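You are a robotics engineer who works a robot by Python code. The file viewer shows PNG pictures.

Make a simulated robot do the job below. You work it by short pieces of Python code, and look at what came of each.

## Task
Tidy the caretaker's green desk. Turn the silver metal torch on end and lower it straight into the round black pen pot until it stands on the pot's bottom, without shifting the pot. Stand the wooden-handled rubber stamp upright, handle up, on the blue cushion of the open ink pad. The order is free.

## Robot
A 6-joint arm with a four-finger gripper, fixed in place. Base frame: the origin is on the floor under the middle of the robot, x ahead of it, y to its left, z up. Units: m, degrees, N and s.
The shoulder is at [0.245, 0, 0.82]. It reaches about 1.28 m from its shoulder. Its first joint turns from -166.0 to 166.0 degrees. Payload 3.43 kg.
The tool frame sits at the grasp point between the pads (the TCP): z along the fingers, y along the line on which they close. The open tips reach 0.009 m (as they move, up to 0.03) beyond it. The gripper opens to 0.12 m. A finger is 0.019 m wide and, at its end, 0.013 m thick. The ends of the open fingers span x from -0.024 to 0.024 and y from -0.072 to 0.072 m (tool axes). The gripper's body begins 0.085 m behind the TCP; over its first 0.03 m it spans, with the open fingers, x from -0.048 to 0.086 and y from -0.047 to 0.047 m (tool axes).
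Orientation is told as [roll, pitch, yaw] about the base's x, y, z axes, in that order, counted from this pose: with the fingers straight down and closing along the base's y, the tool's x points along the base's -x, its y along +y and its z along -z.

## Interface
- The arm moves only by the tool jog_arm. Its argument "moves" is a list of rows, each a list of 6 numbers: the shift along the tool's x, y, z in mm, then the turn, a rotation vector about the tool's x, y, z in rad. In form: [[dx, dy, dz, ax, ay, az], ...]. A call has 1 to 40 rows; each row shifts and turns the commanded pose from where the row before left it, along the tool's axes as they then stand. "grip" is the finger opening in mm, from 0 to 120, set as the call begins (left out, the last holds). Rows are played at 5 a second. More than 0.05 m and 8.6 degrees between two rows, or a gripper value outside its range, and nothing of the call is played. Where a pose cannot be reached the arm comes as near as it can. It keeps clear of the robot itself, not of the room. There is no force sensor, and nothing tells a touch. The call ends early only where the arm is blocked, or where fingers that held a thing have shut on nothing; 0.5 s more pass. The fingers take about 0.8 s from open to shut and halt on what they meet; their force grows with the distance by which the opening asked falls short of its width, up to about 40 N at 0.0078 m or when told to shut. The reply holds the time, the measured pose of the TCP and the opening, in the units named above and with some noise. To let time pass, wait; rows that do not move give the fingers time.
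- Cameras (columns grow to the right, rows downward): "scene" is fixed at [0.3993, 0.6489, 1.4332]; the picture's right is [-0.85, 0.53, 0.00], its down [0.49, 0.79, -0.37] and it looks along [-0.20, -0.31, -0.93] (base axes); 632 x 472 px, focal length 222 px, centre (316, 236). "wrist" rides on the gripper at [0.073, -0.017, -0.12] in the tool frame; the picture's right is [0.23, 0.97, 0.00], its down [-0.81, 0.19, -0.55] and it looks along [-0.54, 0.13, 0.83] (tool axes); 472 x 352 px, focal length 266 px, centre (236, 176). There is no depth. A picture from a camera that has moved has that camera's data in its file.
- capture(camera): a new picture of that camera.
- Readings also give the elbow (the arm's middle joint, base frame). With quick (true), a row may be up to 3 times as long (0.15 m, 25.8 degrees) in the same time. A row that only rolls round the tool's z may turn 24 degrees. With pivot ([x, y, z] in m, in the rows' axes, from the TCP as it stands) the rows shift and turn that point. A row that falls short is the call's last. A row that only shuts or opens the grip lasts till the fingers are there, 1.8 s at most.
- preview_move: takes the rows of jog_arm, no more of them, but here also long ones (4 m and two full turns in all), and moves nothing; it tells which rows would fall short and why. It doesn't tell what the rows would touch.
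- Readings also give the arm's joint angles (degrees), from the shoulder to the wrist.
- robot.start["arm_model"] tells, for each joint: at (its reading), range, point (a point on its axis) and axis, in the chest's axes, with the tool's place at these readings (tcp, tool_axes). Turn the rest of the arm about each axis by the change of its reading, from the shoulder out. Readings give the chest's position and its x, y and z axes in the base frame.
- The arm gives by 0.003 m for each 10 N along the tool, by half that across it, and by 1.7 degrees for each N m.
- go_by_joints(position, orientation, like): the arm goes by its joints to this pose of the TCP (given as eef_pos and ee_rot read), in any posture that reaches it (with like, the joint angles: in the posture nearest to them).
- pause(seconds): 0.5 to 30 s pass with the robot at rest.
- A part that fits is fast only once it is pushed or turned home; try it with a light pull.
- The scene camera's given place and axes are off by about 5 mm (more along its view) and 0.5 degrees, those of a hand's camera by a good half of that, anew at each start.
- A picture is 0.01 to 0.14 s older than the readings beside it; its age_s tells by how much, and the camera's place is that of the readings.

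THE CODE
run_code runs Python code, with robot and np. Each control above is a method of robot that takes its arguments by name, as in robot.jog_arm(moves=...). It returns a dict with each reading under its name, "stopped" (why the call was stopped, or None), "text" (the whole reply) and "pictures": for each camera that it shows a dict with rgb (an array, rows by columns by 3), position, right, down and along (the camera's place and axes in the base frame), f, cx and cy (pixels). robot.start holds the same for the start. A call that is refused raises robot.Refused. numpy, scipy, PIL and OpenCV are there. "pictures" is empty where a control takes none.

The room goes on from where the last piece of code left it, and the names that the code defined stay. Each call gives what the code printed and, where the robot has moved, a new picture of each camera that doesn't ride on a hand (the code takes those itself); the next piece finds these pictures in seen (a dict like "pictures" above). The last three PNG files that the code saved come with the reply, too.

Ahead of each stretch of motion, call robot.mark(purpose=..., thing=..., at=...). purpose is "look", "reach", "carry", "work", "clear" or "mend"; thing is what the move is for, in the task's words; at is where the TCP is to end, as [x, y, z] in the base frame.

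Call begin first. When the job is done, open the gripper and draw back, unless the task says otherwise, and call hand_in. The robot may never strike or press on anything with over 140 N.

Request:
begin()

```text
The code runs in /workdir/runs/start0.
time_s: 0.0
eef_pos: [0.1442, 0.4472, 1.1045]
ee_rot: [0.0, 0.1, 0.0]
gripper_width: 0.1198
joint angles: [-104.8, -9.1, 0.0, 85.1, -0.7, 90.1, 104.8]
elbow: [0.2644, -0.0773, 1.3136]
chest position: [0.257, -0.0001, 0.8161]
chest axes: [[0.9999, 0.0, -0.0132], [0.0, 1.0, 0.0], [0.0132, 0.0, 0.9999]]
at 0 s; pictures: scene
```

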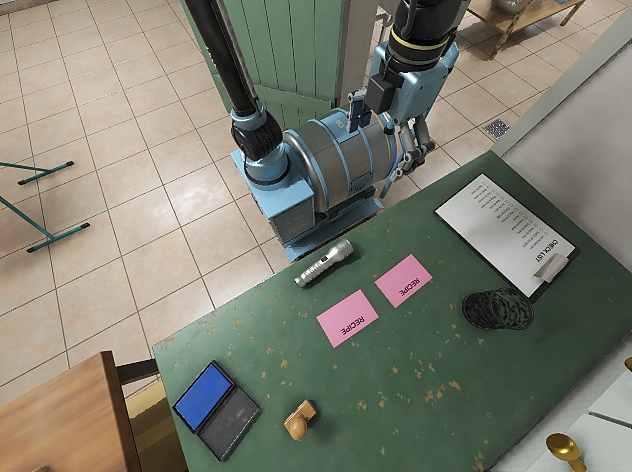

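```python
print(robot.start.keys())
print(robot.start['text'])
print(robot.start['arm_model'])
from PIL import Image
s=robot.capture(camera='scene'); w=robot.capture(camera='wrist')
S=s['pictures']['scene']; W=w['pictures']['wrist']
for P in (S,W):
    print({k:v for k,v in P.items() if k!='rgb'})
Image.fromarray(S['rgb']).resize((1896,1416),Image.LANCZOS).save('s.png')
Image.fromarray(W['rgb']).resize((1416,1056),Image.LANCZOS).save('w.png')
print([m for m in dir(robot) if not m.startswith('_')])
```

```text
dict_keys(['stopped', 'text', 'time_s', 'eef_pos', 'ee_rot', 'gripper_width', 'joint angles', 'elbow', 'chest position', 'chest axes', 'pictures', 'arm_model'])
time_s: 0.0
eef_pos: [0.1442, 0.4472, 1.1045]
ee_rot: [0.0, 0.1, 0.0]
gripper_width: 0.1198
joint angles: [-104.8, -9.1, 0.0, 85.1, -0.7, 90.1, 104.8]
elbow: [0.2644, -0.0773, 1.3136]
chest position: [0.257, -0.0001, 0.8161]
chest axes: [[0.9999, 0.0, -0.0132], [0.0, 1.0, 0.0], [0.0132, 0.0, 0.9999]]
{'at': [-104.75, -9.08, 0.0, 85.07, -0.68, 90.11, 104.75], 'range': [[-164.0, 164.0], [-52.0, 84.0], [0.0, 0.0], [28.0, 167.0], [-164.0, 164.0], [-115.0, 115.0], [-172.0, 172.0]], 'point': [[-0.0087, 0.0, -0.1566], [-0.0108, 0.0, 0.0034], [-0.0068, -0.0228, 0.151], [0.0027, -0.0761, 0.4956], [-0.1099, 0.3496, 0.5321], [-0.1353, 0.4463, 0.5317], [-0.1337, 0.4464, 0.4667]], 'axis': [[0.0132, 0.0, -0.9999], [0.0, 0.0, 0.0], [0.0, 0.0, 0.0], [0.0, 0.0, 0.0], [-0.2546, 0.9671, -0.0033], [-0.9667, -0.2546, -0.0247], [0.0252, 0.0013, -0.9997]], 'slides': [False, False, False, False, False, False, False], 'tcp': [-0.1292, 0.4466, 0.2888], 'tool_axes': [[-0.9997, 0.0, -0.0252], [0.0, 1.0, 0.0013], [0.0252, 0.0013, -0.9997]]}
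{'position': array([0.3993, 0.6489, 1.4332]), 'right': array([-0.8499,  0.5269,  0.    ]), 'down': array([ 0.4895,  0.7895, -0.3703]), 'along': array([-0.1951, -0.3147, -0.9289]), 'f': 222.2, 'cx': 316.0, 'cy': 236.0, 'age_s': 0.03}
{'position': array([0.0725, 0.4303, 1.2232]), 'right': array([-2.309e-01,  9.729e-01,  6.000e-04]), 'down': array([0.8111, 0.1922, 0.5526]), 'along': array([ 0.5375,  0.1282, -0.8335]), 'f': 266.4, 'cx': 236.0, 'cy': 176.0, 'age_s': 0.047}
['Refused', 'start']
at 0 s; pictures: s.png, w.png
```

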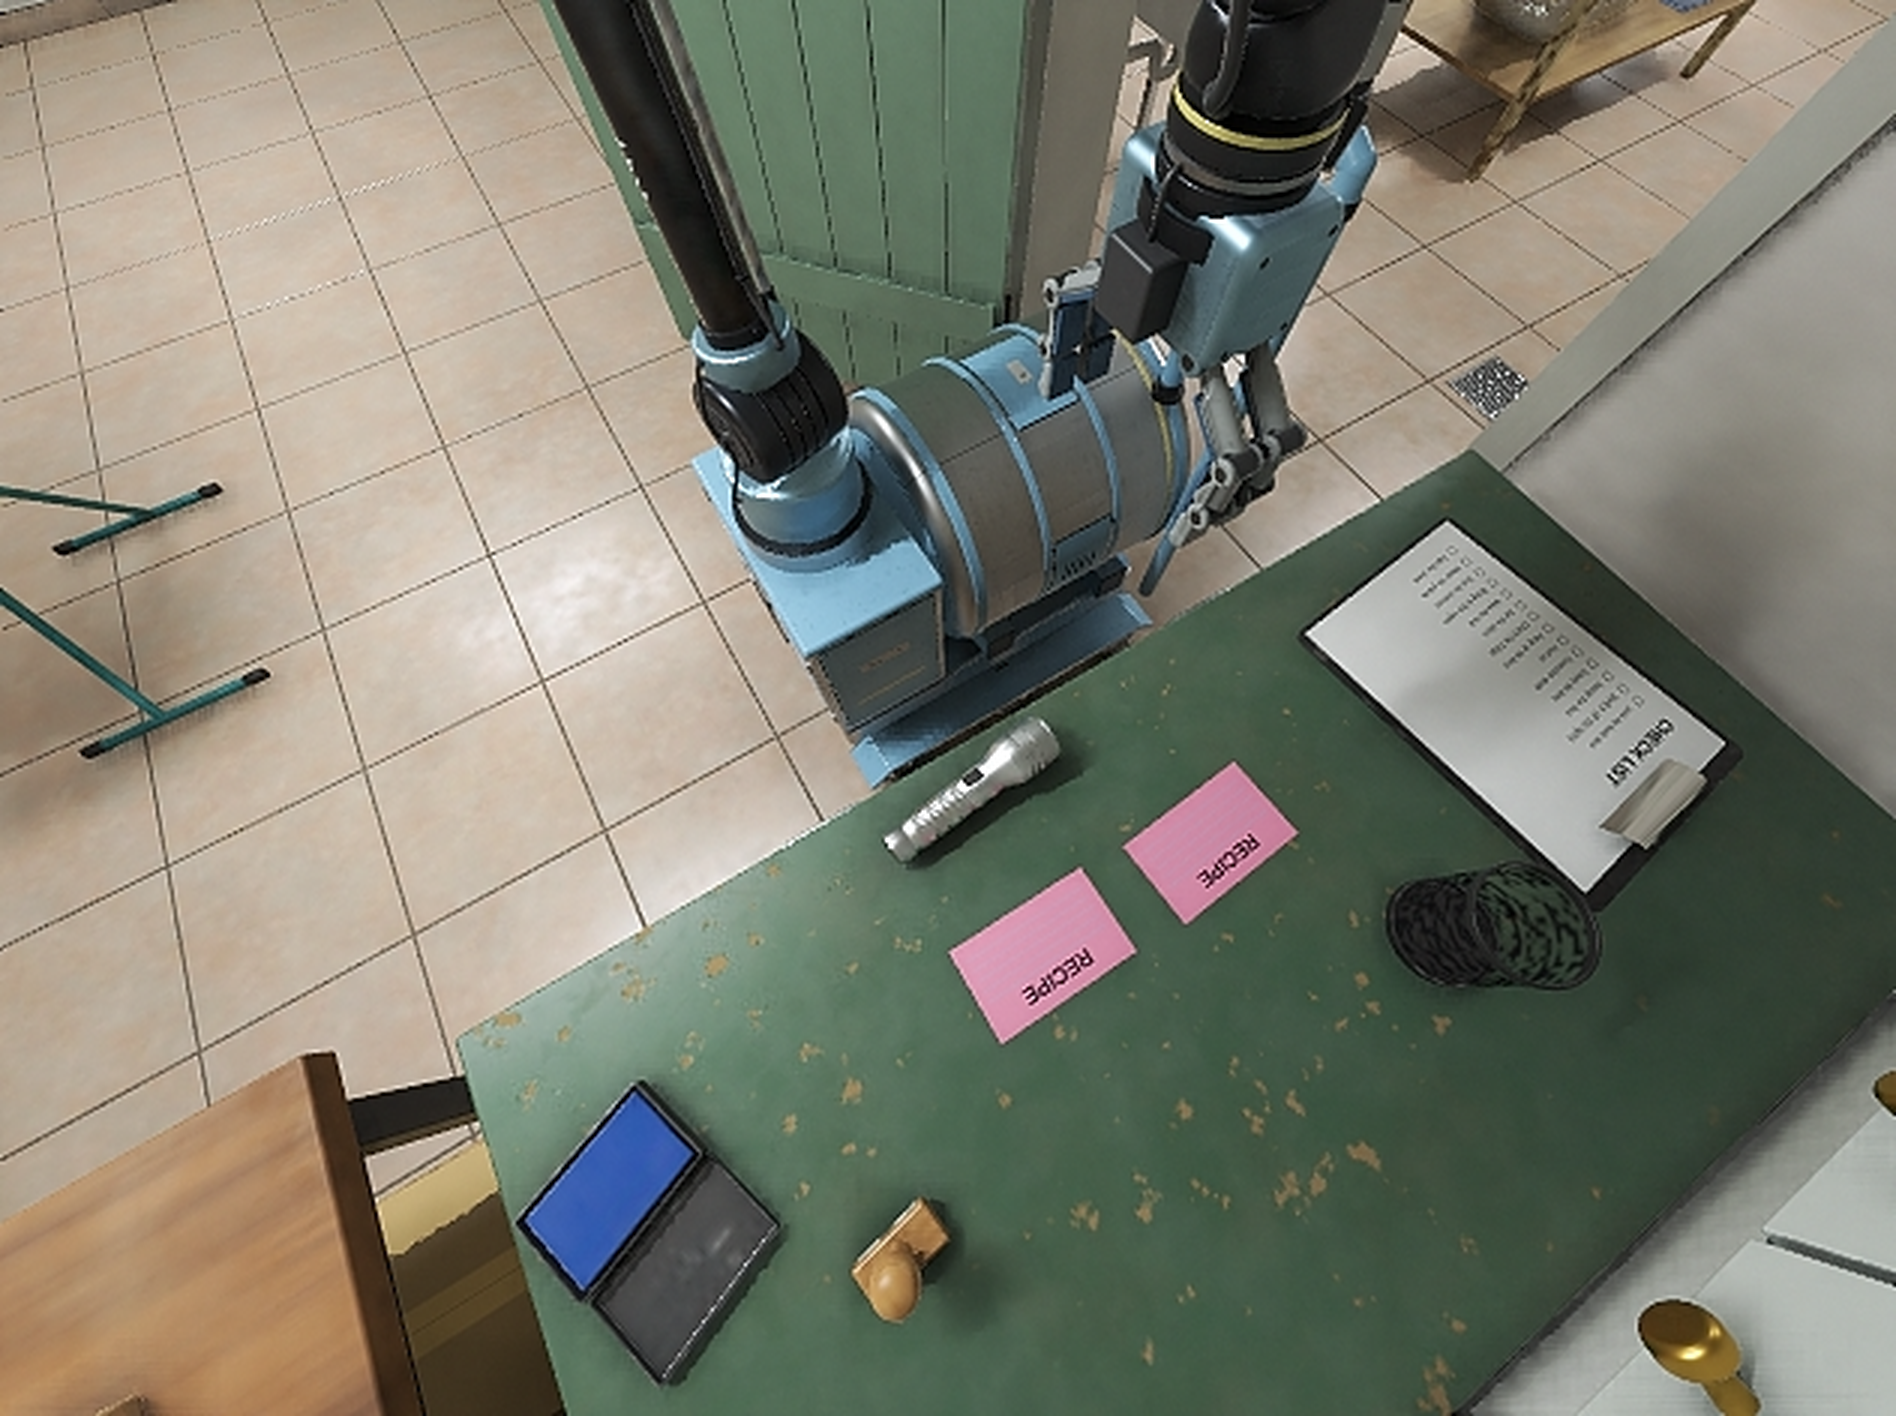

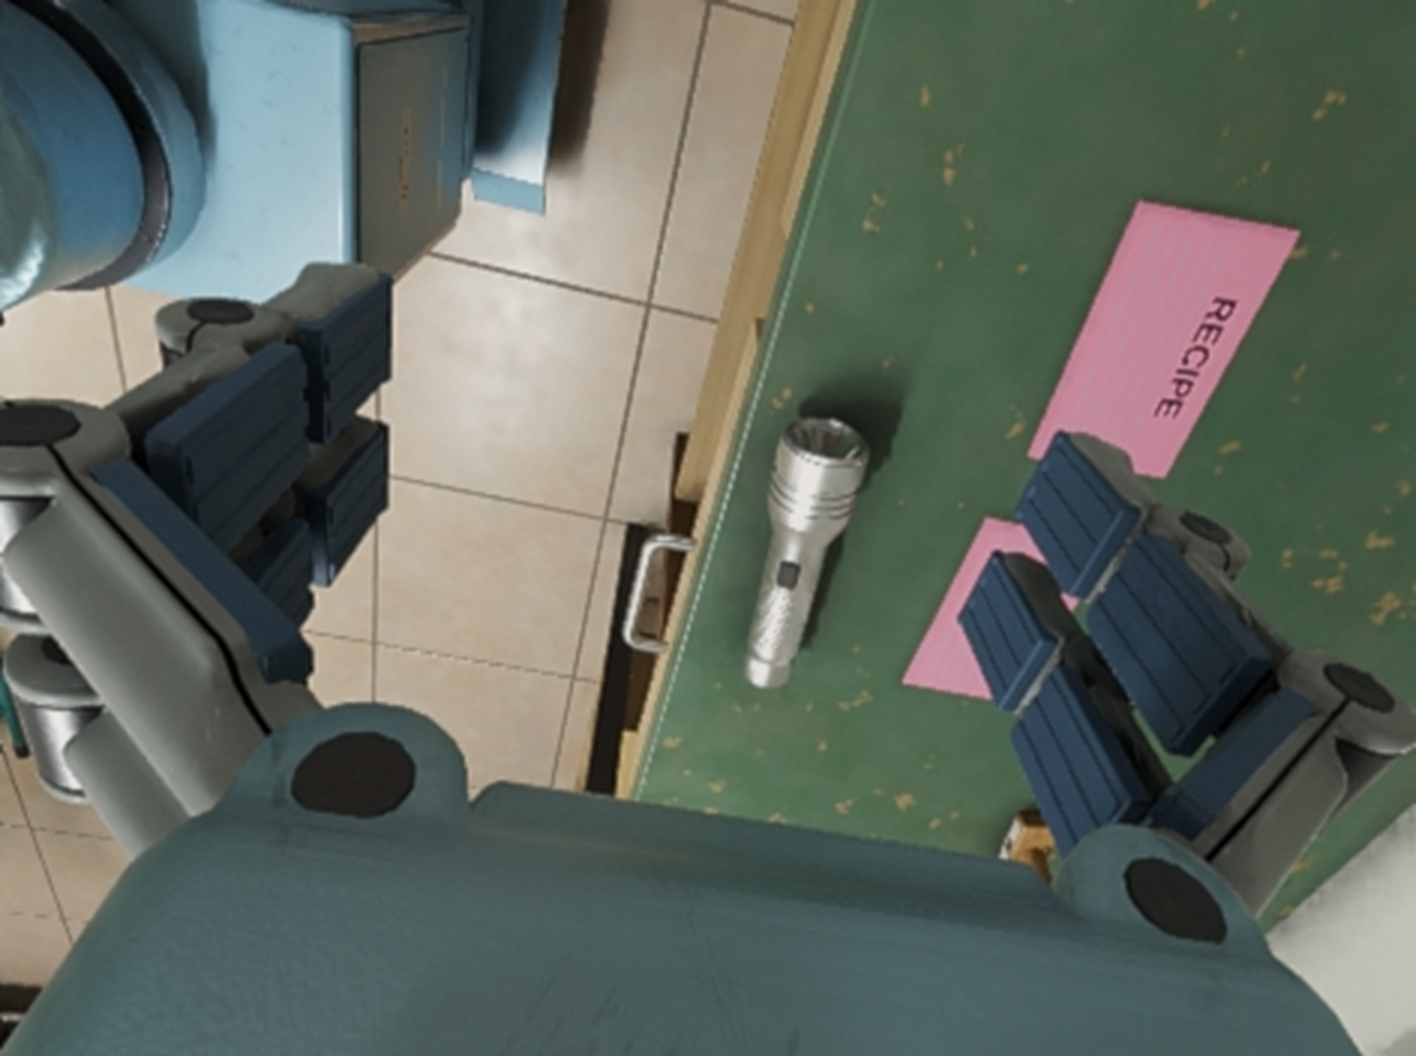

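```python
import cv2
from scipy.spatial.transform import Rotation as Rot
def ray(P,u,v):
    d=P['along']+P['right']*(u-P['cx'])/P['f']+P['down']*(v-P['cy'])/P['f']
    return np.array(P['position']),d/np.linalg.norm(d)
def onz(P,u,v,z):
    o,d=ray(P,u,v); return o+d*(z-o[2])/d[2]
def proj(P,X):
    d=np.array(X)-P['position']; zz=d@P['along']
    return np.stack([P['cx']+P['f']*(d@P['right'])/zz,P['cy']+P['f']*(d@P['down'])/zz],-1)
def tri(obs):
    A=np.zeros((3,3));b=np.zeros(3)
    for P,u,v in obs:
        o,d=ray(P,u,v);M=np.eye(3)-np.outer(d,d);A+=M;b+=M@o
    X=np.linalg.solve(A,b)
    return X,[np.round(proj(P,X)-[u,v],2) for P,u,v in obs]
np.set_printoptions(precision=4,suppress=True)
pairs=[((1234,762),(1140,201)),((1299,831),(1299,232)),((1187,924),(1165,478)),((1123,847),(1029,456)),((1081,868),(986,518)),((948,953),(903,682)),((972,777),(788,574))]
for a,b in pairs:
    print(tri([(S,a[0]/3,a[1]/3),(W,b[0]/3,b[1]/3)]))
def crop(P,x0,y0,x1,y1,k,name):
    im=Image.fromarray(P['rgb'][y0:y1,x0:x1]).resize(((x1-x0)*k,(y1-y0)*k),Image.BICUBIC); im.save(name); return im
def avgcap(cam,n=6):
    ps=[robot.capture(camera=cam)['pictures'][cam] for i in range(n)]
    P=dict(ps[-1]); P['rgb']=np.mean([p['rgb'].astype(float) for p in ps],0).round().astype(np.uint8); return P
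S0=S;W0=W
crop(S,280,225,370,300,12,'a.png');crop(S,450,270,550,345,12,'b.png');crop(S,160,350,330,470,8,'c.png')
```

```text
(array([0.0961, 0.6301, 0.8651]), [array([-2.45, -0.33]), array([ 5.29, -2.  ])])
(array([0.0908, 0.7058, 0.8644]), [array([-3.25, -0.3 ]), array([ 6.96, -2.29])])
(array([0.2174, 0.7156, 0.8618]), [array([-2.36, -0.59]), array([ 3.95, -0.85])])
(array([0.2225, 0.6391, 0.8618]), [array([-1.58, -0.48]), array([ 2.75, -0.73])])
(array([0.263 , 0.6342, 0.8609]), [array([-1.66, -0.6 ]), array([ 2.74, -0.68])])
(array([0.392 , 0.6342, 0.8577]), [array([-0.65, -0.32]), array([ 0.93, -0.22])])
(array([0.3023, 0.5285, 0.8939]), [array([-0.42, -0.22]), array([ 0.78, -0.22])])
at 0 s; pictures: a.png, b.png, c.png
```

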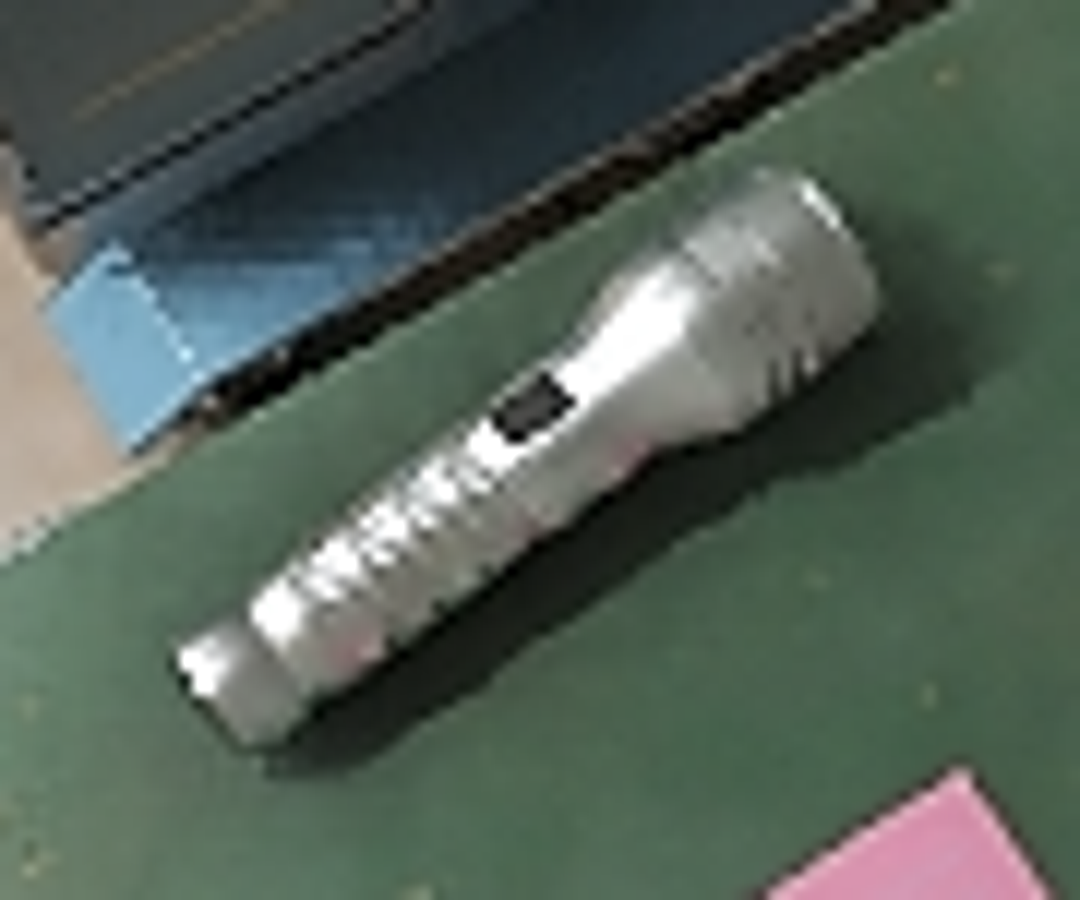

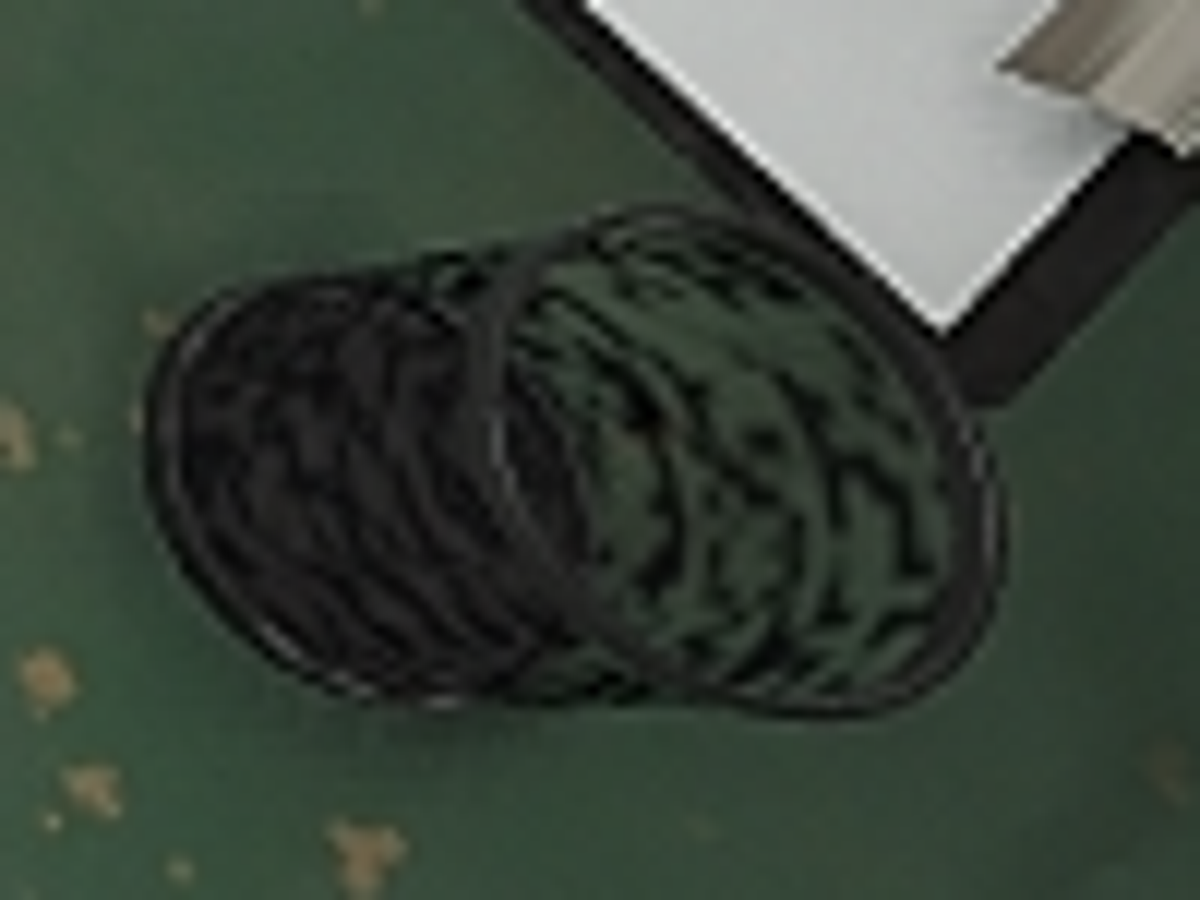

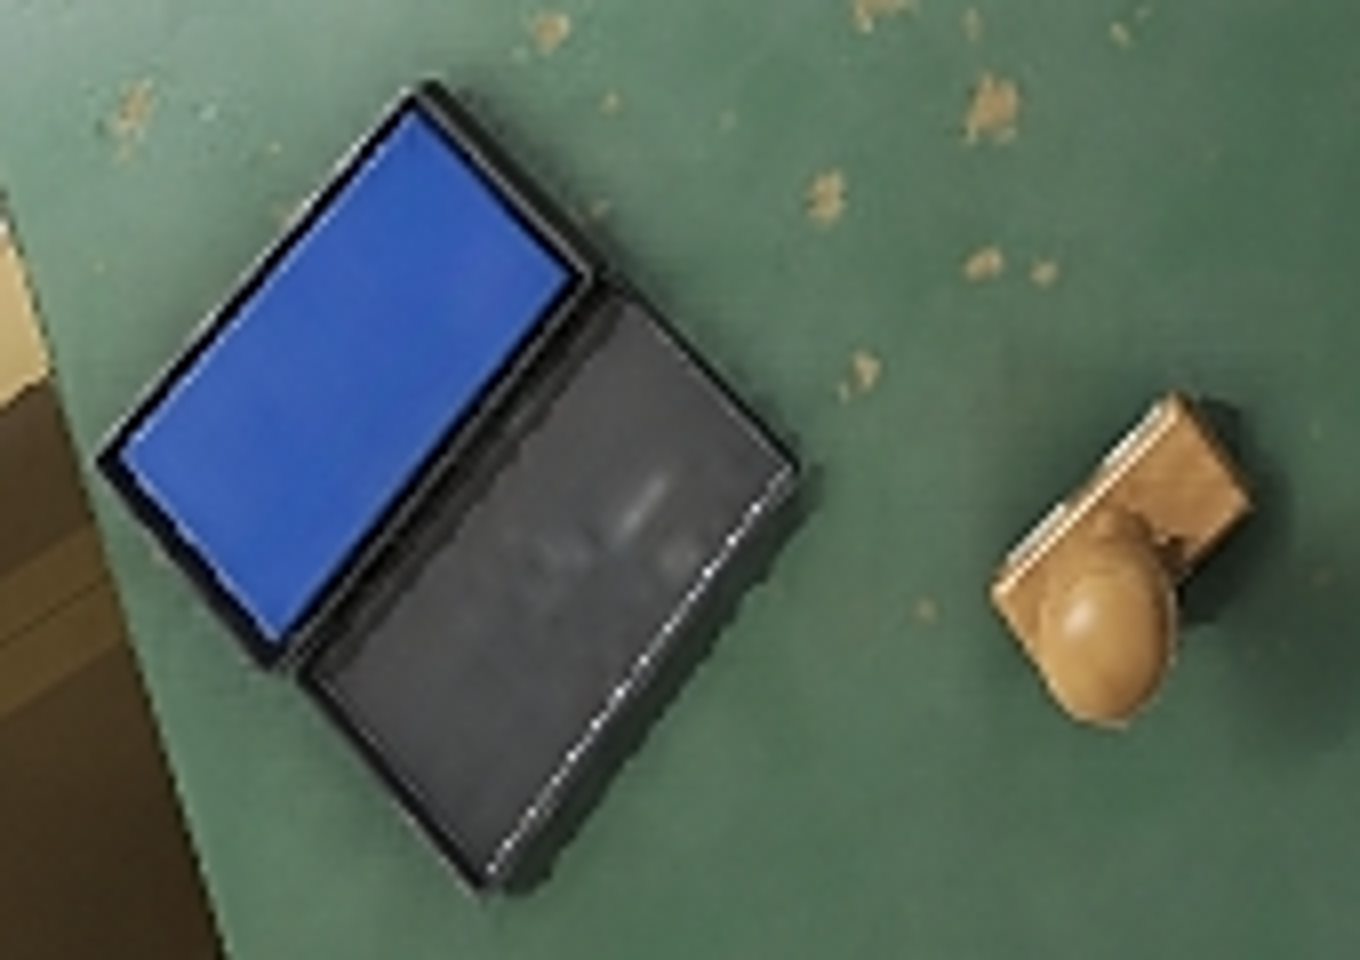

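```python
S=avgcap('scene',8); W=avgcap('wrist',8)
def ortho(P,z,x0,x1,y0,y1,res=0.0005):
    xs=np.arange(x0,x1,res); ys=np.arange(y1,y0,-res)
    X,Y=np.meshgrid(xs,ys); uv=proj(P,np.stack([X,Y,np.full_like(X,z)],-1)).astype(np.float32)-0.5
    return cv2.remap(P['rgb'],uv[...,0],uv[...,1],cv2.INTER_CUBIC)
Image.fromarray(ortho(S,0.861,-0.4,0.9,0.35,1.25,0.001)).save('a.png')
Image.fromarray(ortho(W,0.861,-0.4,0.9,0.35,1.25,0.001)).save('b.png')
Image.fromarray(S['rgb']).resize((1896,1416),Image.BICUBIC).save('c.png')
print(W['position'],W['along'])
```

```text
[0.0725 0.4303 1.2232] [ 0.5375  0.1282 -0.8335]
at 0 s; pictures: a.png, b.png, c.png
```

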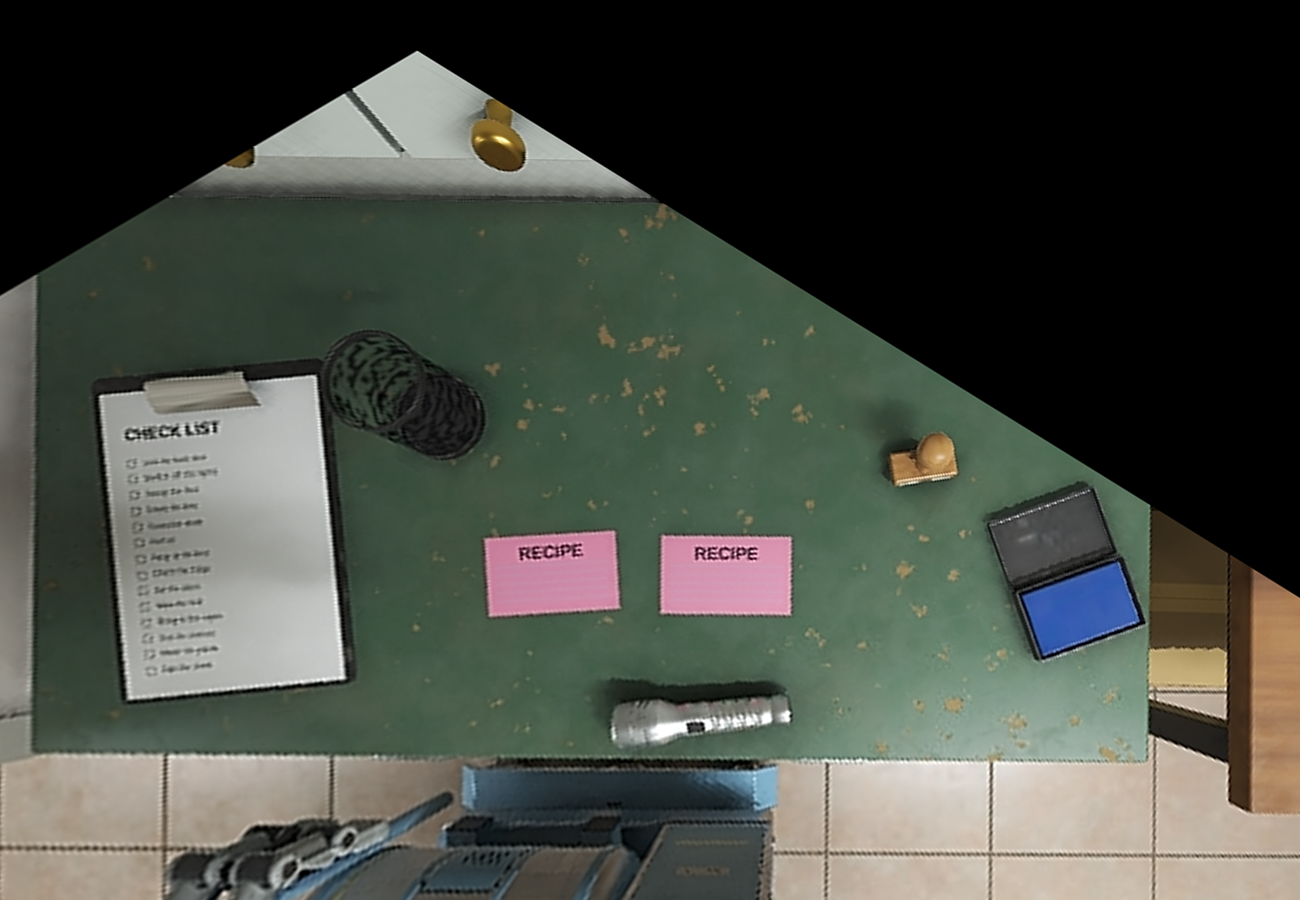

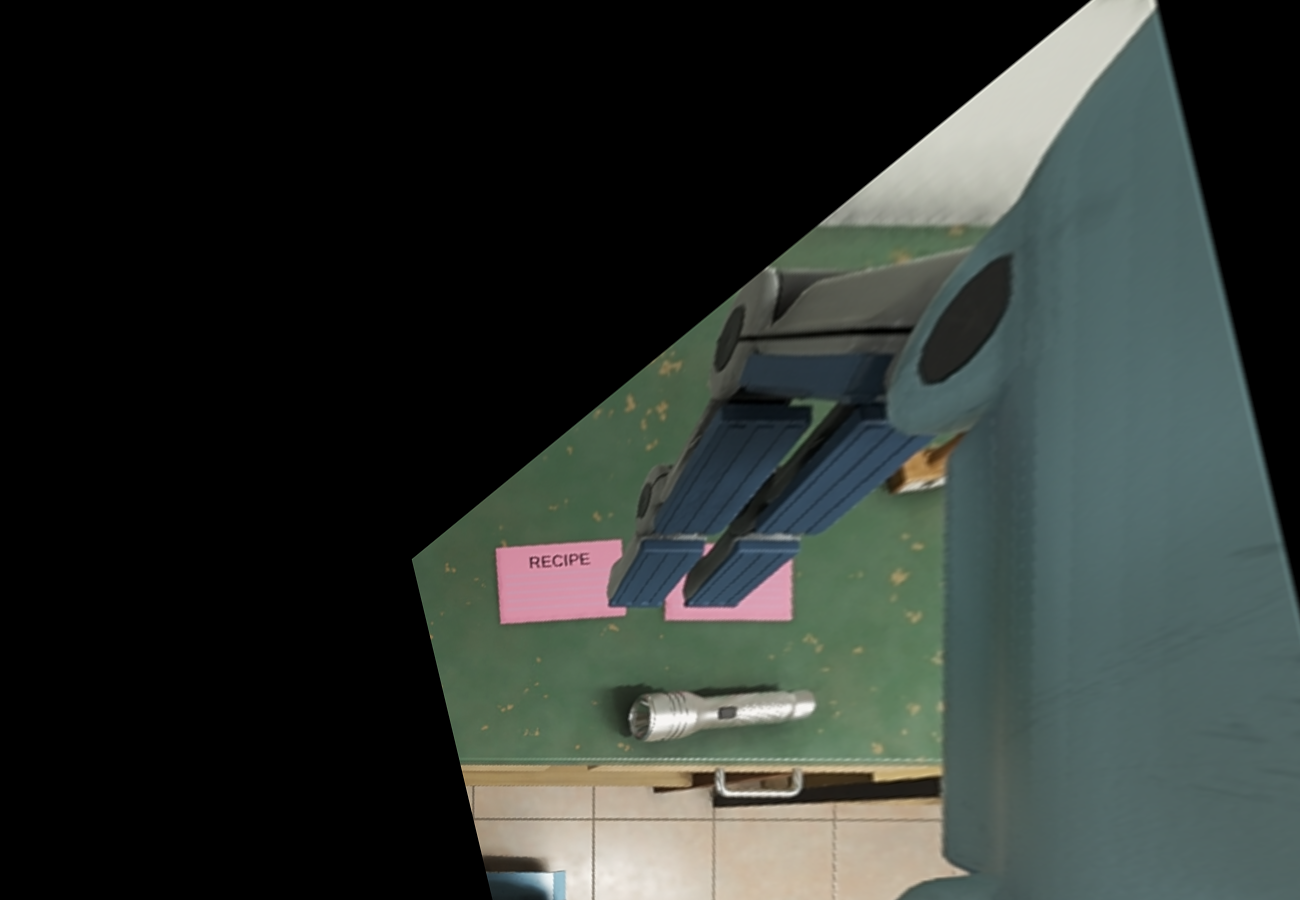

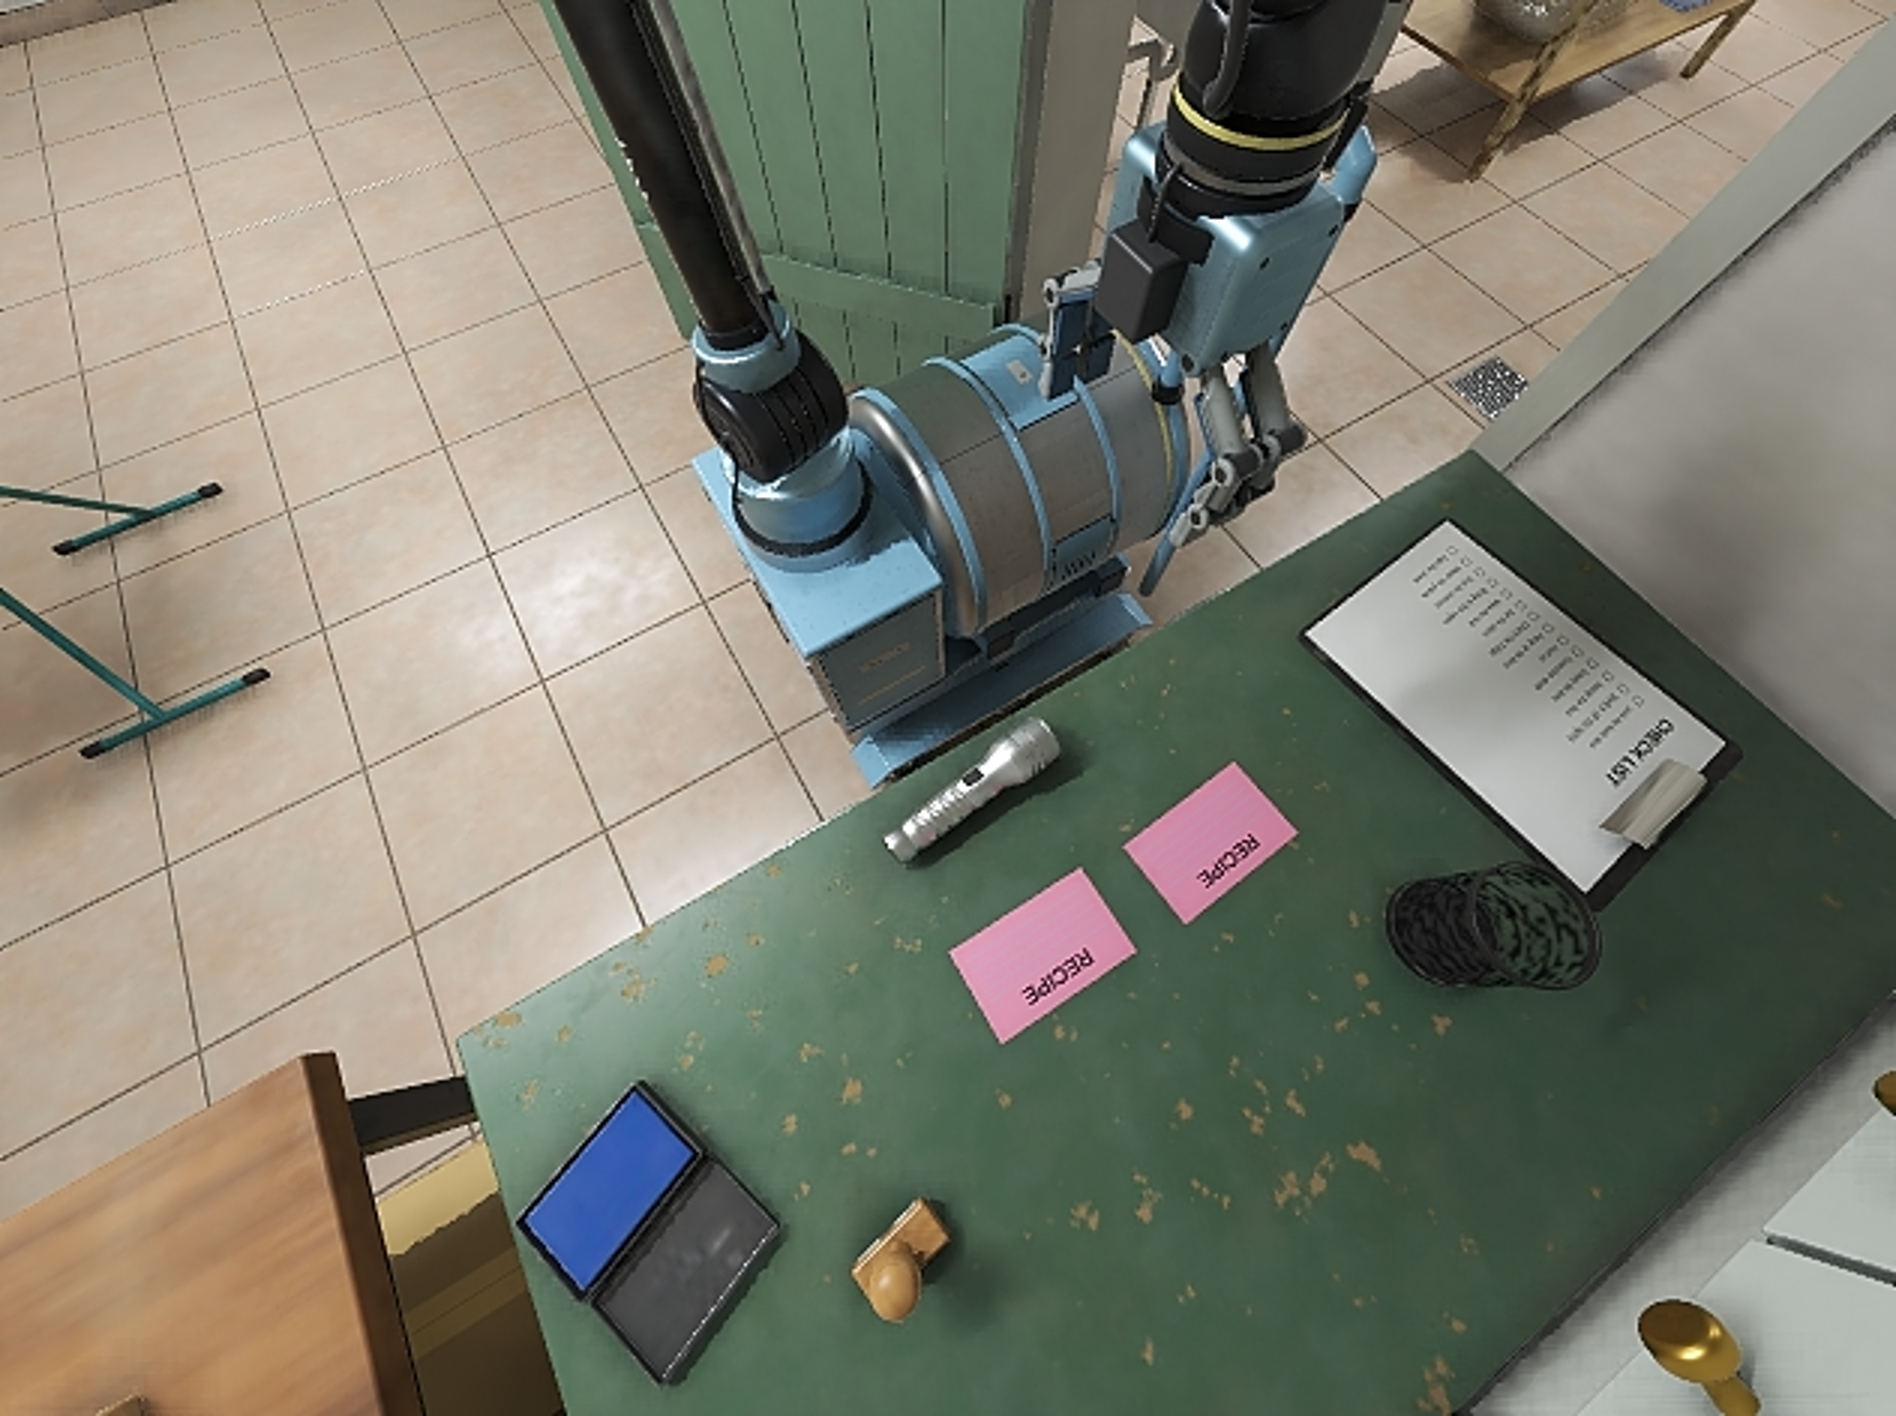

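```python
from scipy.optimize import least_squares
R0=np.diag([-1.,1,-1])
def Rtool(rpy): return Rot.from_euler('xyz',rpy,degrees=True).as_matrix()@R0
def rpy_of(R): return Rot.from_matrix(R@R0.T).as_euler('xyz',degrees=True)
def camR(P):
    M=np.stack([P['right'],P['down'],P['along']],1); U,_,Vt=np.linalg.svd(M); return U@Vt
def adj(P,d):
    M=camR(P); Q=dict(P); Q['position']=P['position']+M@d[:3]; M=M@Rot.from_rotvec(d[3:6]).as_matrix()
    Q['right'],Q['down'],Q['along']=M.T
    if len(d)>6: Q['f']=P['f']*(1+d[6])
    return Q
def feat(im):
    im=im.astype(np.float32); f=(im[...,0]-0.75*im[...,1])
    return cv2.GaussianBlur(f,(0,0),1.5)-cv2.GaussianBlur(f,(0,0),8)
def deskmask(im):
    h=cv2.cvtColor(im,cv2.COLOR_RGB2HSV).astype(int)
    g=(h[...,0]>15)&(h[...,0]<78)&(h[...,1]>35)&(h[...,2]>45)
    p=(h[...,0]>150)&(h[...,1]>50)&(h[...,2]>120)
    return cv2.morphologyEx((g|p).astype(np.uint8),cv2.MORPH_CLOSE,np.ones((7,7),np.uint8))
def match(Pa,Pb,Pa_raw,Pb_raw,z,sr=16,hw=14,thr=0.75,excl=()):
    x0,x1,y0,y1=-0.36,0.74,0.5,1.02
    A=ortho(Pa,z,x0,x1,y0,y1,0.001);B=ortho(Pb,z,x0,x1,y0,y1,0.001)
    fa,fb=feat(A),feat(B)
    m=cv2.erode(deskmask(A)&deskmask(B),np.ones((2*hw+1,2*hw+1),np.uint8))
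    pts=cv2.goodFeaturesToTrack(np.clip(fb,-12,12),150,0.02,14,mask=m,blockSize=7)
    out=[]
    if pts is None: return out
    for (u,v) in pts[:,0].astype(int):
        if min(u,v)<hw+sr or u+hw+sr>=A.shape[1] or v+hw+sr>=A.shape[0]: continue
        T=fb[v-hw:v+hw+1,u-hw:u+hw+1]; I=fa[v-hw-sr:v+hw+sr+1,u-hw-sr:u+hw+sr+1]
        c=cv2.matchTemplate(I,T,cv2.TM_CCOEFF_NORMED); j,i=np.unravel_index(c.argmax(),c.shape)
        if c.max()<thr or min(i,j)==0 or max(i,j)==2*sr: continue
        di=0.5*(c[j,i-1]-c[j,i+1])/(c[j,i-1]-2*c[j,i]+c[j,i+1]); dj=0.5*(c[j-1,i]-c[j+1,i])/(c[j-1,i]-2*c[j,i]+c[j+1,i])
        Xb=np.array([x0+u*.001,y1-v*.001,z]); Xa=Xb+[(i+di-sr)*.001,-(j+dj-sr)*.001,0]
        out.append((Pa_raw,proj(Pa,Xa),Pb_raw,proj(Pb,Xb),Xb,Xa-Xb,c.max()))
    return out
S['cam']='s';W['cam']='w'
M=match(S,W,S,W,0.861)
for m in M: print(m[4],m[5]*1000,round(m[6],2))
Image.fromarray(ortho(S,0,-0.5,1.7,-0.3,0.7,0.002)).save('a.png')
Image.fromarray(ortho(W,0,-0.5,1.7,-0.3,0.7,0.002)).save('b.png')
crop(S,330,20,480,210,7,'c.png')
```

```text
[0.102 0.628 0.861] [-11.4477   7.3783   0.    ] 0.99
[0.097 0.701 0.861] [-10.9639   9.5623   0.    ] 0.99
[0.131 0.691 0.861] [-9.8038  9.1819  0.    ] 0.97
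[0.21  0.622 0.861] [-5.417   7.4461  0.    ] 0.98
[0.391 0.632 0.861] [-1.1422  5.5751  0.    ] 0.99
[0.176 0.689 0.861] [-8.1836  9.1902  0.    ] 0.96
[0.157 0.687 0.861] [-8.5378  9.0944  0.    ] 0.95
[0.138 0.59  0.861] [-8.6827  6.7494  0.    ] 0.95
[0.055 0.68  0.861] [-12.0743  10.7808   0.    ] 0.95
[0.226 0.839 0.861] [-3.151  15.1517  0.    ] 0.99
[0.262 0.83  0.861] [-2.0166 14.8463  0.    ] 0.99
[0.112 0.545 0.861] [-10.1063   5.1184   0.    ] 0.97
[0.199 0.731 0.861] [-4.9962 11.2658  0.    ] 0.98
[0.247 0.801 0.861] [-2.4506 13.9284  0.    ] 0.96
[0.243 0.821 0.861] [-2.7131 14.2532  0.    ] 0.97
[0.146 0.554 0.861] [-8.3352  5.3676  0.    ] 0.92
[0.417 0.6   0.861] [2.3008 5.5532 0.    ] 0.97
[0.513 0.703 0.861] [6.0434 8.0795 0.    ] 0.94
[0.404 0.61  0.861] [1.9764 5.8655 0.    ] 0.98
[0.136 0.566 0.861] [-8.7765  5.4231  0.    ] 0.92
[0.506 0.675 0.861] [5.1593 6.9326 0.    ] 0.99
[0.264 0.846 0.861] [-2.084  14.7106  0.    ] 0.99
[0.461 0.601 0.861] [3.9328 4.9595 0.    ] 0.98
[0.11  0.674 0.861] [-11.0744   8.3203   0.    ] 0.99
[0.519 0.635 0.861] [5.8537 5.7102 0.    ] 0.97
[0.149 0.743 0.861] [-6.6853 12.5665  0.    ] 0.98
[0.261 0.614 0.861] [-3.7449  6.6457  0.    ] 0.99
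[0.077 0.672 0.861] [-12.1715  10.0889   0.    ] 0.99
[0.248 0.839 0.861] [-2.6232 14.8333  0.    ] 0.98
[0.518 0.544 0.861] [5.231  2.7335 0.    ] 0.97
[0.194 0.547 0.861] [-6.6255  4.7001  0.    ] 0.9
[0.112 0.65  0.861] [-11.1035   7.8228   0.    ] 0.98
[0.501 0.713 0.861] [6.6417 8.7011 0.    ] 0.93
[0.495 0.654 0.861] [5.731  6.9358 0.    ] 0.95
[0.1   0.723 0.861] [-9.6197 11.4803  0.    ] 0.99
[0.372 0.594 0.861] [0.9638 5.5028 0.    ] 0.96
[0.524 0.764 0.861] [-1.8997  5.762   0.    ] 0.8
[0.434 0.533 0.861] [2.0794 2.5814 0.    ] 0.81
[0.49  0.672 0.861] [5.3521 7.0449 0.    ] 0.99
[0.421 0.58  0.861] [2.2704 4.3557 0.    ] 0.91
[0.166 0.75  0.861] [-6.4301 12.6835  0.    ] 0.98
[0.462 0.677 0.861] [4.2458 7.2718 0.    ] 0.91
[0.068 0.647 0.861] [-11.9349   9.5723   0.    ] 0.94
[0.378 0.644 0.861] [-0.8413  5.8145  0.    ] 0.98
[0.477 0.562 0.861] [4.0612 3.3456 0.    ] 0.96
[0.494 0.75  0.861] [-0.1479  7.9914  0.    ] 0.91
at 0 s; pictures: a.png, b.png, c.png
```

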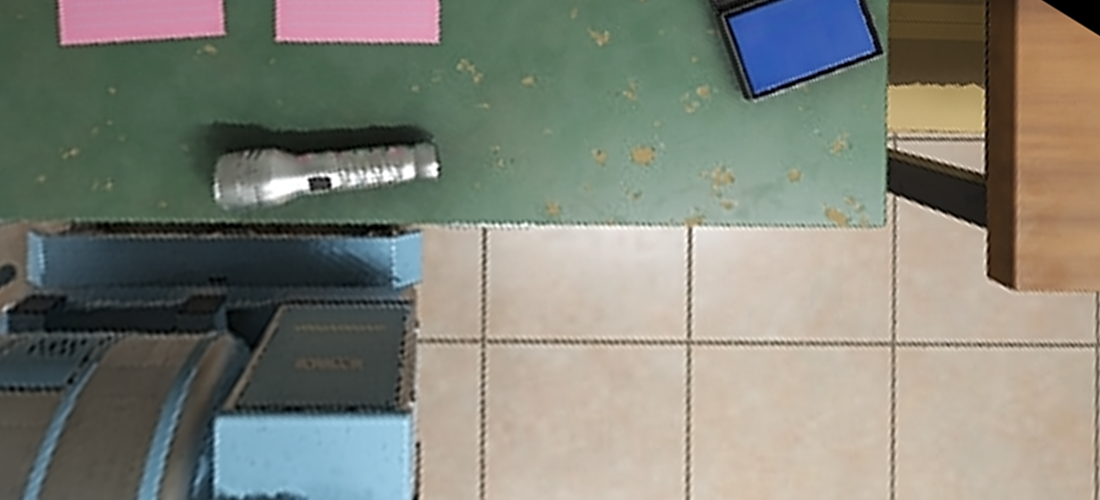

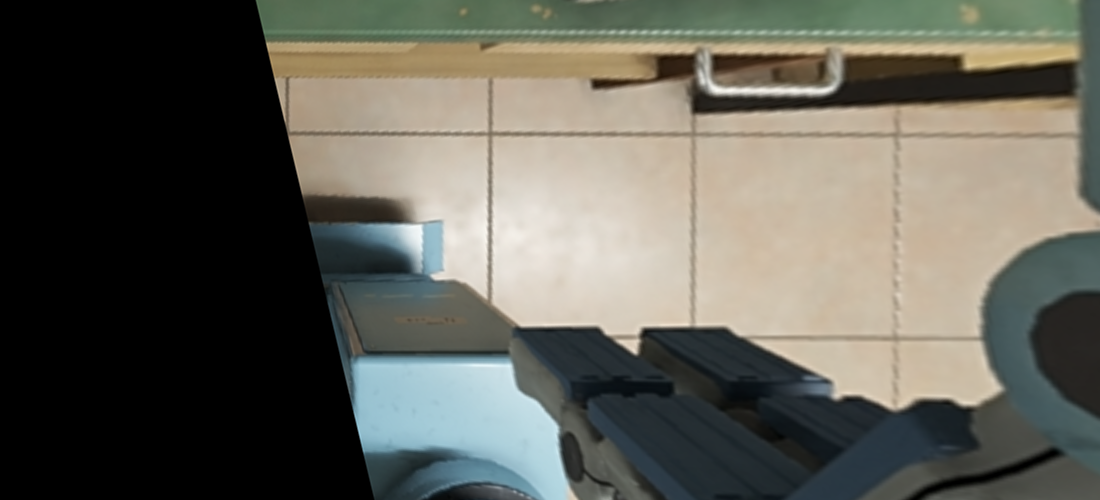

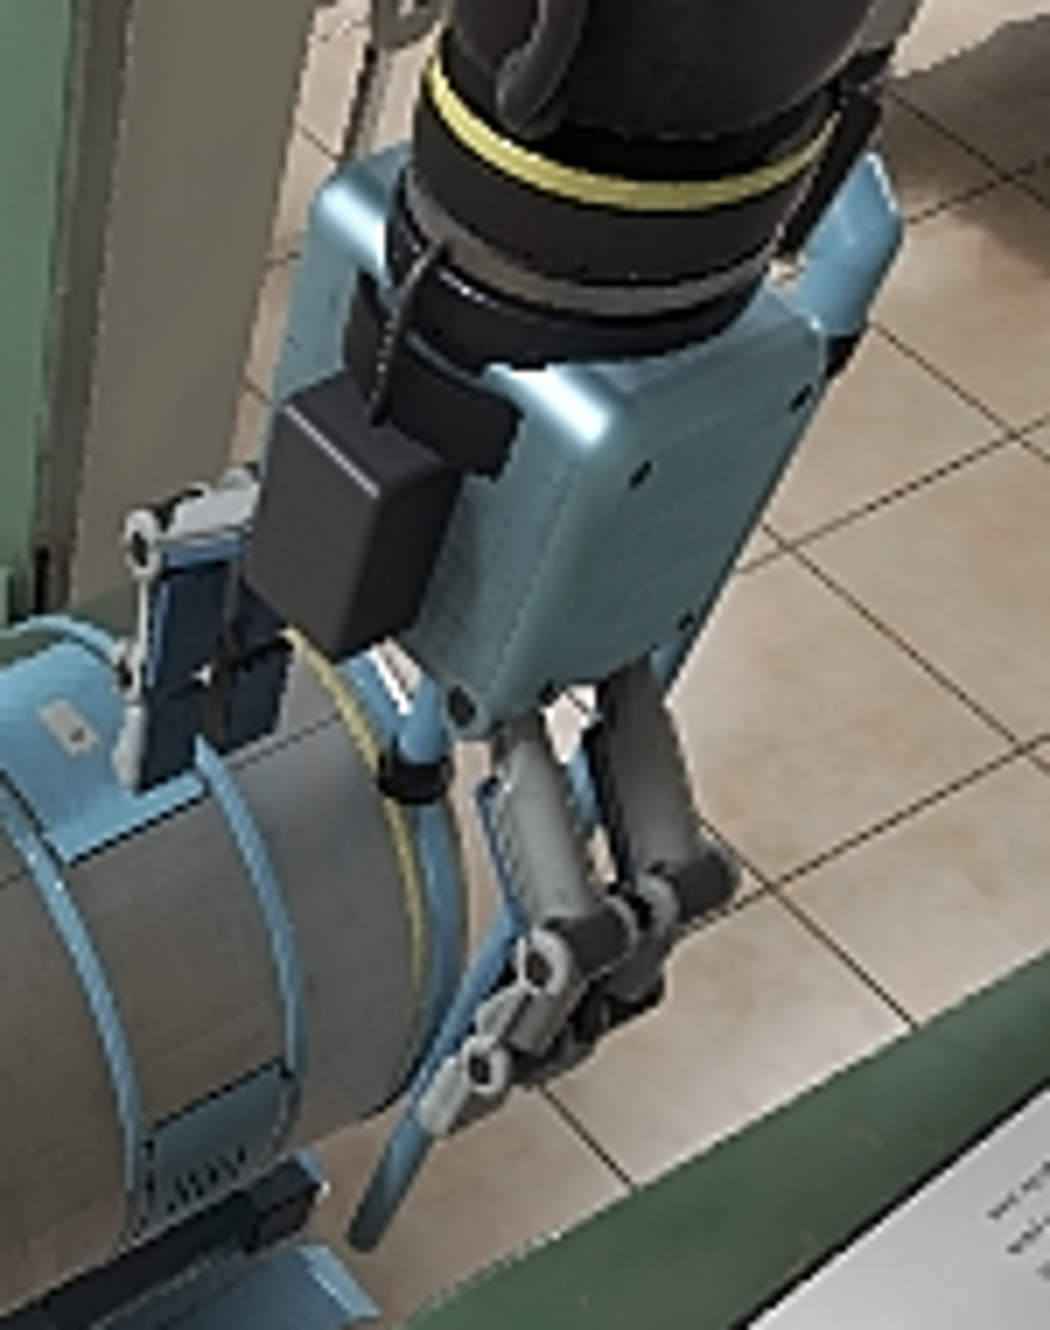

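```python
from scipy.ndimage import map_coordinates
def floorpts(P,Praw,gx,gy,pitch,irange,jrange,sr=0.04):
    g=P['rgb'].astype(float); out=[]
    t=np.arange(-sr,sr,0.001)
    for ax in (0,1):
        for i in (irange if ax==0 else jrange):
            for j in (jrange if ax==0 else irange):
              for fr in (0.3,0.7):
                c=np.array([gx+pitch*i,gy+pitch*(j+fr),0]) if ax==0 else np.array([gx+pitch*(j+fr),gy+pitch*i,0])
                n=np.eye(3)[ax]; a=np.eye(3)[1-ax]
                X=c+t[:,None,None]*n+np.linspace(-.05,.05,21)[None,:,None]*a
                if ((X-P['position'])@P['along']).min()<0.1: continue
                uv=proj(P,X)-0.5
                if uv.min()<1 or uv[...,0].max()>g.shape[1]-2 or uv[...,1].max()>g.shape[0]-2: continue
                v=np.stack([map_coordinates(g[...,k],[uv[...,1],uv[...,0]],order=1) for k in range(3)],-1)
                side=np.concatenate([v[:5],v[-5:]]).reshape(-1,3)
                if side[:,0].min()<120 or side[:,0].std()>12 or not(5<(side[:,0]-side[:,1]).mean()<35) or (side[:,0]-side[:,2]).mean()>60: continue
                pr=v.mean((1,2)); d=np.median(pr)-pr; k=d.argmax()
                if d[k]<12 or k<8 or k>len(t)-9: continue
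                w=np.clip(d-0.5*d[k],0,None); 
                if (w>0).sum()>22: continue
                out.append((Praw,proj(P,c+n*(w@t)/w.sum()),ax,i))
    return out
FS=floorpts(S,S,0.468,0.017,0.41,range(-3,4),range(-4,2)); FW=floorpts(W,W,0.48,0.028,0.406,range(-1,3),range(-1,2))
print(len(FS),len(FW))
MM=[m for m in M if m[6]>0.93]; FF=FS+FW
def bundle(MM,FF,x0=None,usef=False):
    def un(x): return {'s':np.r_[x[:6],x[17]],'w':np.r_[x[6:12],x[18]]}
    def res(x):
        D=un(x); z=x[12]; cache={}
        def A(P):
            if id(P) not in cache: cache[id(P)]=adj(P,D[P['cam']])
            return cache[id(P)]
        r=[]
        for m in MM:
            r+=list((onz(A(m[0]),*m[1],z)-onz(A(m[2]),*m[3],z))[:2]/0.0007)
        for P,uv,ax,i in FF:
            X=onz(A(P),*uv,0); c,s_=np.cos(x[16]),np.sin(x[16]); Xr=[c*X[0]+s_*X[1],-s_*X[0]+c*X[1]]
            r.append((Xr[ax]-(x[13+ax]+x[15]*i))/0.002)
        r+=list(x[:6]/[.004,.004,.012,.007,.007,.007])+list(x[6:12]/[.002,.002,.004,.004,.004,.004])+[x[16]/0.01]
        r+=list(x[17:19]/(0.02 if usef else 1e-4))
        return np.array(r)
    if x0 is None: x0=np.r_[np.zeros(12),0.86,0.475,0.02,0.406,0,0,0]
    o=least_squares(res,x0,x_scale=0.005,loss='soft_l1',f_scale=2.5)
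    sd=np.sqrt(np.diag(np.linalg.inv(o.jac.T@o.jac)))
    n=2*len(MM)
    print('rms desk mm',np.sqrt(np.mean(o.fun[:n]**2))*0.7,'floor',np.sqrt(np.mean(o.fun[n:n+len(FF)]**2))*2)
    print('scene',o.x[:6],'\nwrist',o.x[6:12],'\nrest',o.x[12:]);print('sd',sd)
    return o.x,un(o.x)
xb,D=bundle(MM,FF,usef=True)
xb,D=bundle(MM,FF)
```

```text
67 16
rms desk mm 0.6593748380745712 floor 0.34877002181642536
scene [-0.0022  0.0014  0.0171 -0.0059 -0.0061 -0.0041] 
wrist [ 0.0003 -0.0003 -0.0021 -0.0013 -0.0008  0.0004] 
rest [ 0.857   0.479   0.0265  0.4073 -0.0034 -0.0024 -0.0004]
sd [0.0025 0.003  0.0062 0.0014 0.0015 0.003  0.0018 0.0019 0.0037 0.0017
 0.0019 0.0027 0.0034 0.0034 0.0028 0.0013 0.0033 0.0043 0.0029]
rms desk mm 0.6628588155414894 floor 0.3440801526804792
scene [-0.0026  0.0024  0.0144 -0.0052 -0.0062 -0.0041] 
wrist [ 0.0002 -0.0005 -0.0025 -0.0015 -0.0009  0.0003] 
rest [ 0.8558  0.4792  0.0264  0.4072 -0.0034 -0.     -0.    ]
sd [0.0023 0.0024 0.0043 0.0006 0.0014 0.003  0.0018 0.0019 0.0036 0.0014
 0.0019 0.0027 0.0026 0.0032 0.0027 0.0013 0.0033 0.0001 0.0001]
at 0 s; pictures: none, as the robot has not moved
```

```python
zd=xb[12]; Sa=adj(S,D['s']); Wa=adj(W,D['w'])
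def gridimg(P,z,x0,x1,y0,y1,res,step=0.01):
    im=ortho(P,z,x0,x1,y0,y1,res).copy()
    for x in np.arange(np.ceil(x0/step)*step,x1,step):
        u=int(round((x-x0)/res)); cv2.line(im,(u,0),(u,8),(255,255,0),1)
        if round(x/step)%2==0: cv2.putText(im,'%d'%round(x*1000),(u-14,22),0,0.45,(255,255,0),1)
        for y in np.arange(np.ceil(y0/step)*step,y1,step):
            cv2.circle(im,(u,int(round((y1-y)/res))),1,(255,255,0),-1)
    for y in np.arange(np.ceil(y0/step)*step,y1,step):
        v=int(round((y1-y)/res))
        if round(y/step)%2==0: cv2.putText(im,'%d'%round(y*1000),(2,v+4),0,0.45,(255,255,0),1)
    return im
Image.fromarray(np.vstack([gridimg(Sa,zd+0.018,0.19,0.43,0.48,0.59,0.0002),gridimg(Wa,zd+0.018,0.19,0.43,0.48,0.59,0.0002)])).save('a.png')
im=gridimg(Sa,zd,-0.09,0.12,0.76,0.93,0.0002); Image.fromarray((255*(im/255.)**0.6).astype(np.uint8)).save('b.png')
Image.fromarray(gridimg(Sa,zd+0.012,0.46,0.76,0.57,0.83,0.00025)).save('c.png')
for a,b in pairs: print(tri([(Sa,a[0]/3,a[1]/3),(Wa,b[0]/3,b[1]/3)]))
```

```text
(array([0.0996, 0.6299, 0.8568]), [array([0.05, 0.01]), array([-0.11,  0.04])])
(array([0.0945, 0.7045, 0.8589]), [array([-0.28, -0.03]), array([ 0.57, -0.19])])
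(array([0.2212, 0.7142, 0.8586]), [array([-0.09, -0.02]), array([ 0.14, -0.03])])
(array([0.2269, 0.6388, 0.8566]), [array([0.19, 0.06]), array([-0.32,  0.09])])
(array([0.2674, 0.6339, 0.8566]), [array([-0.15, -0.06]), array([ 0.24, -0.06])])
(array([0.3952, 0.6336, 0.8566]), [array([0.21, 0.11]), array([-0.28,  0.07])])
(array([0.3078, 0.5288, 0.8881]), [array([0.24, 0.13]), array([-0.41,  0.13])])
at 0 s; pictures: a.png, b.png, c.png
```

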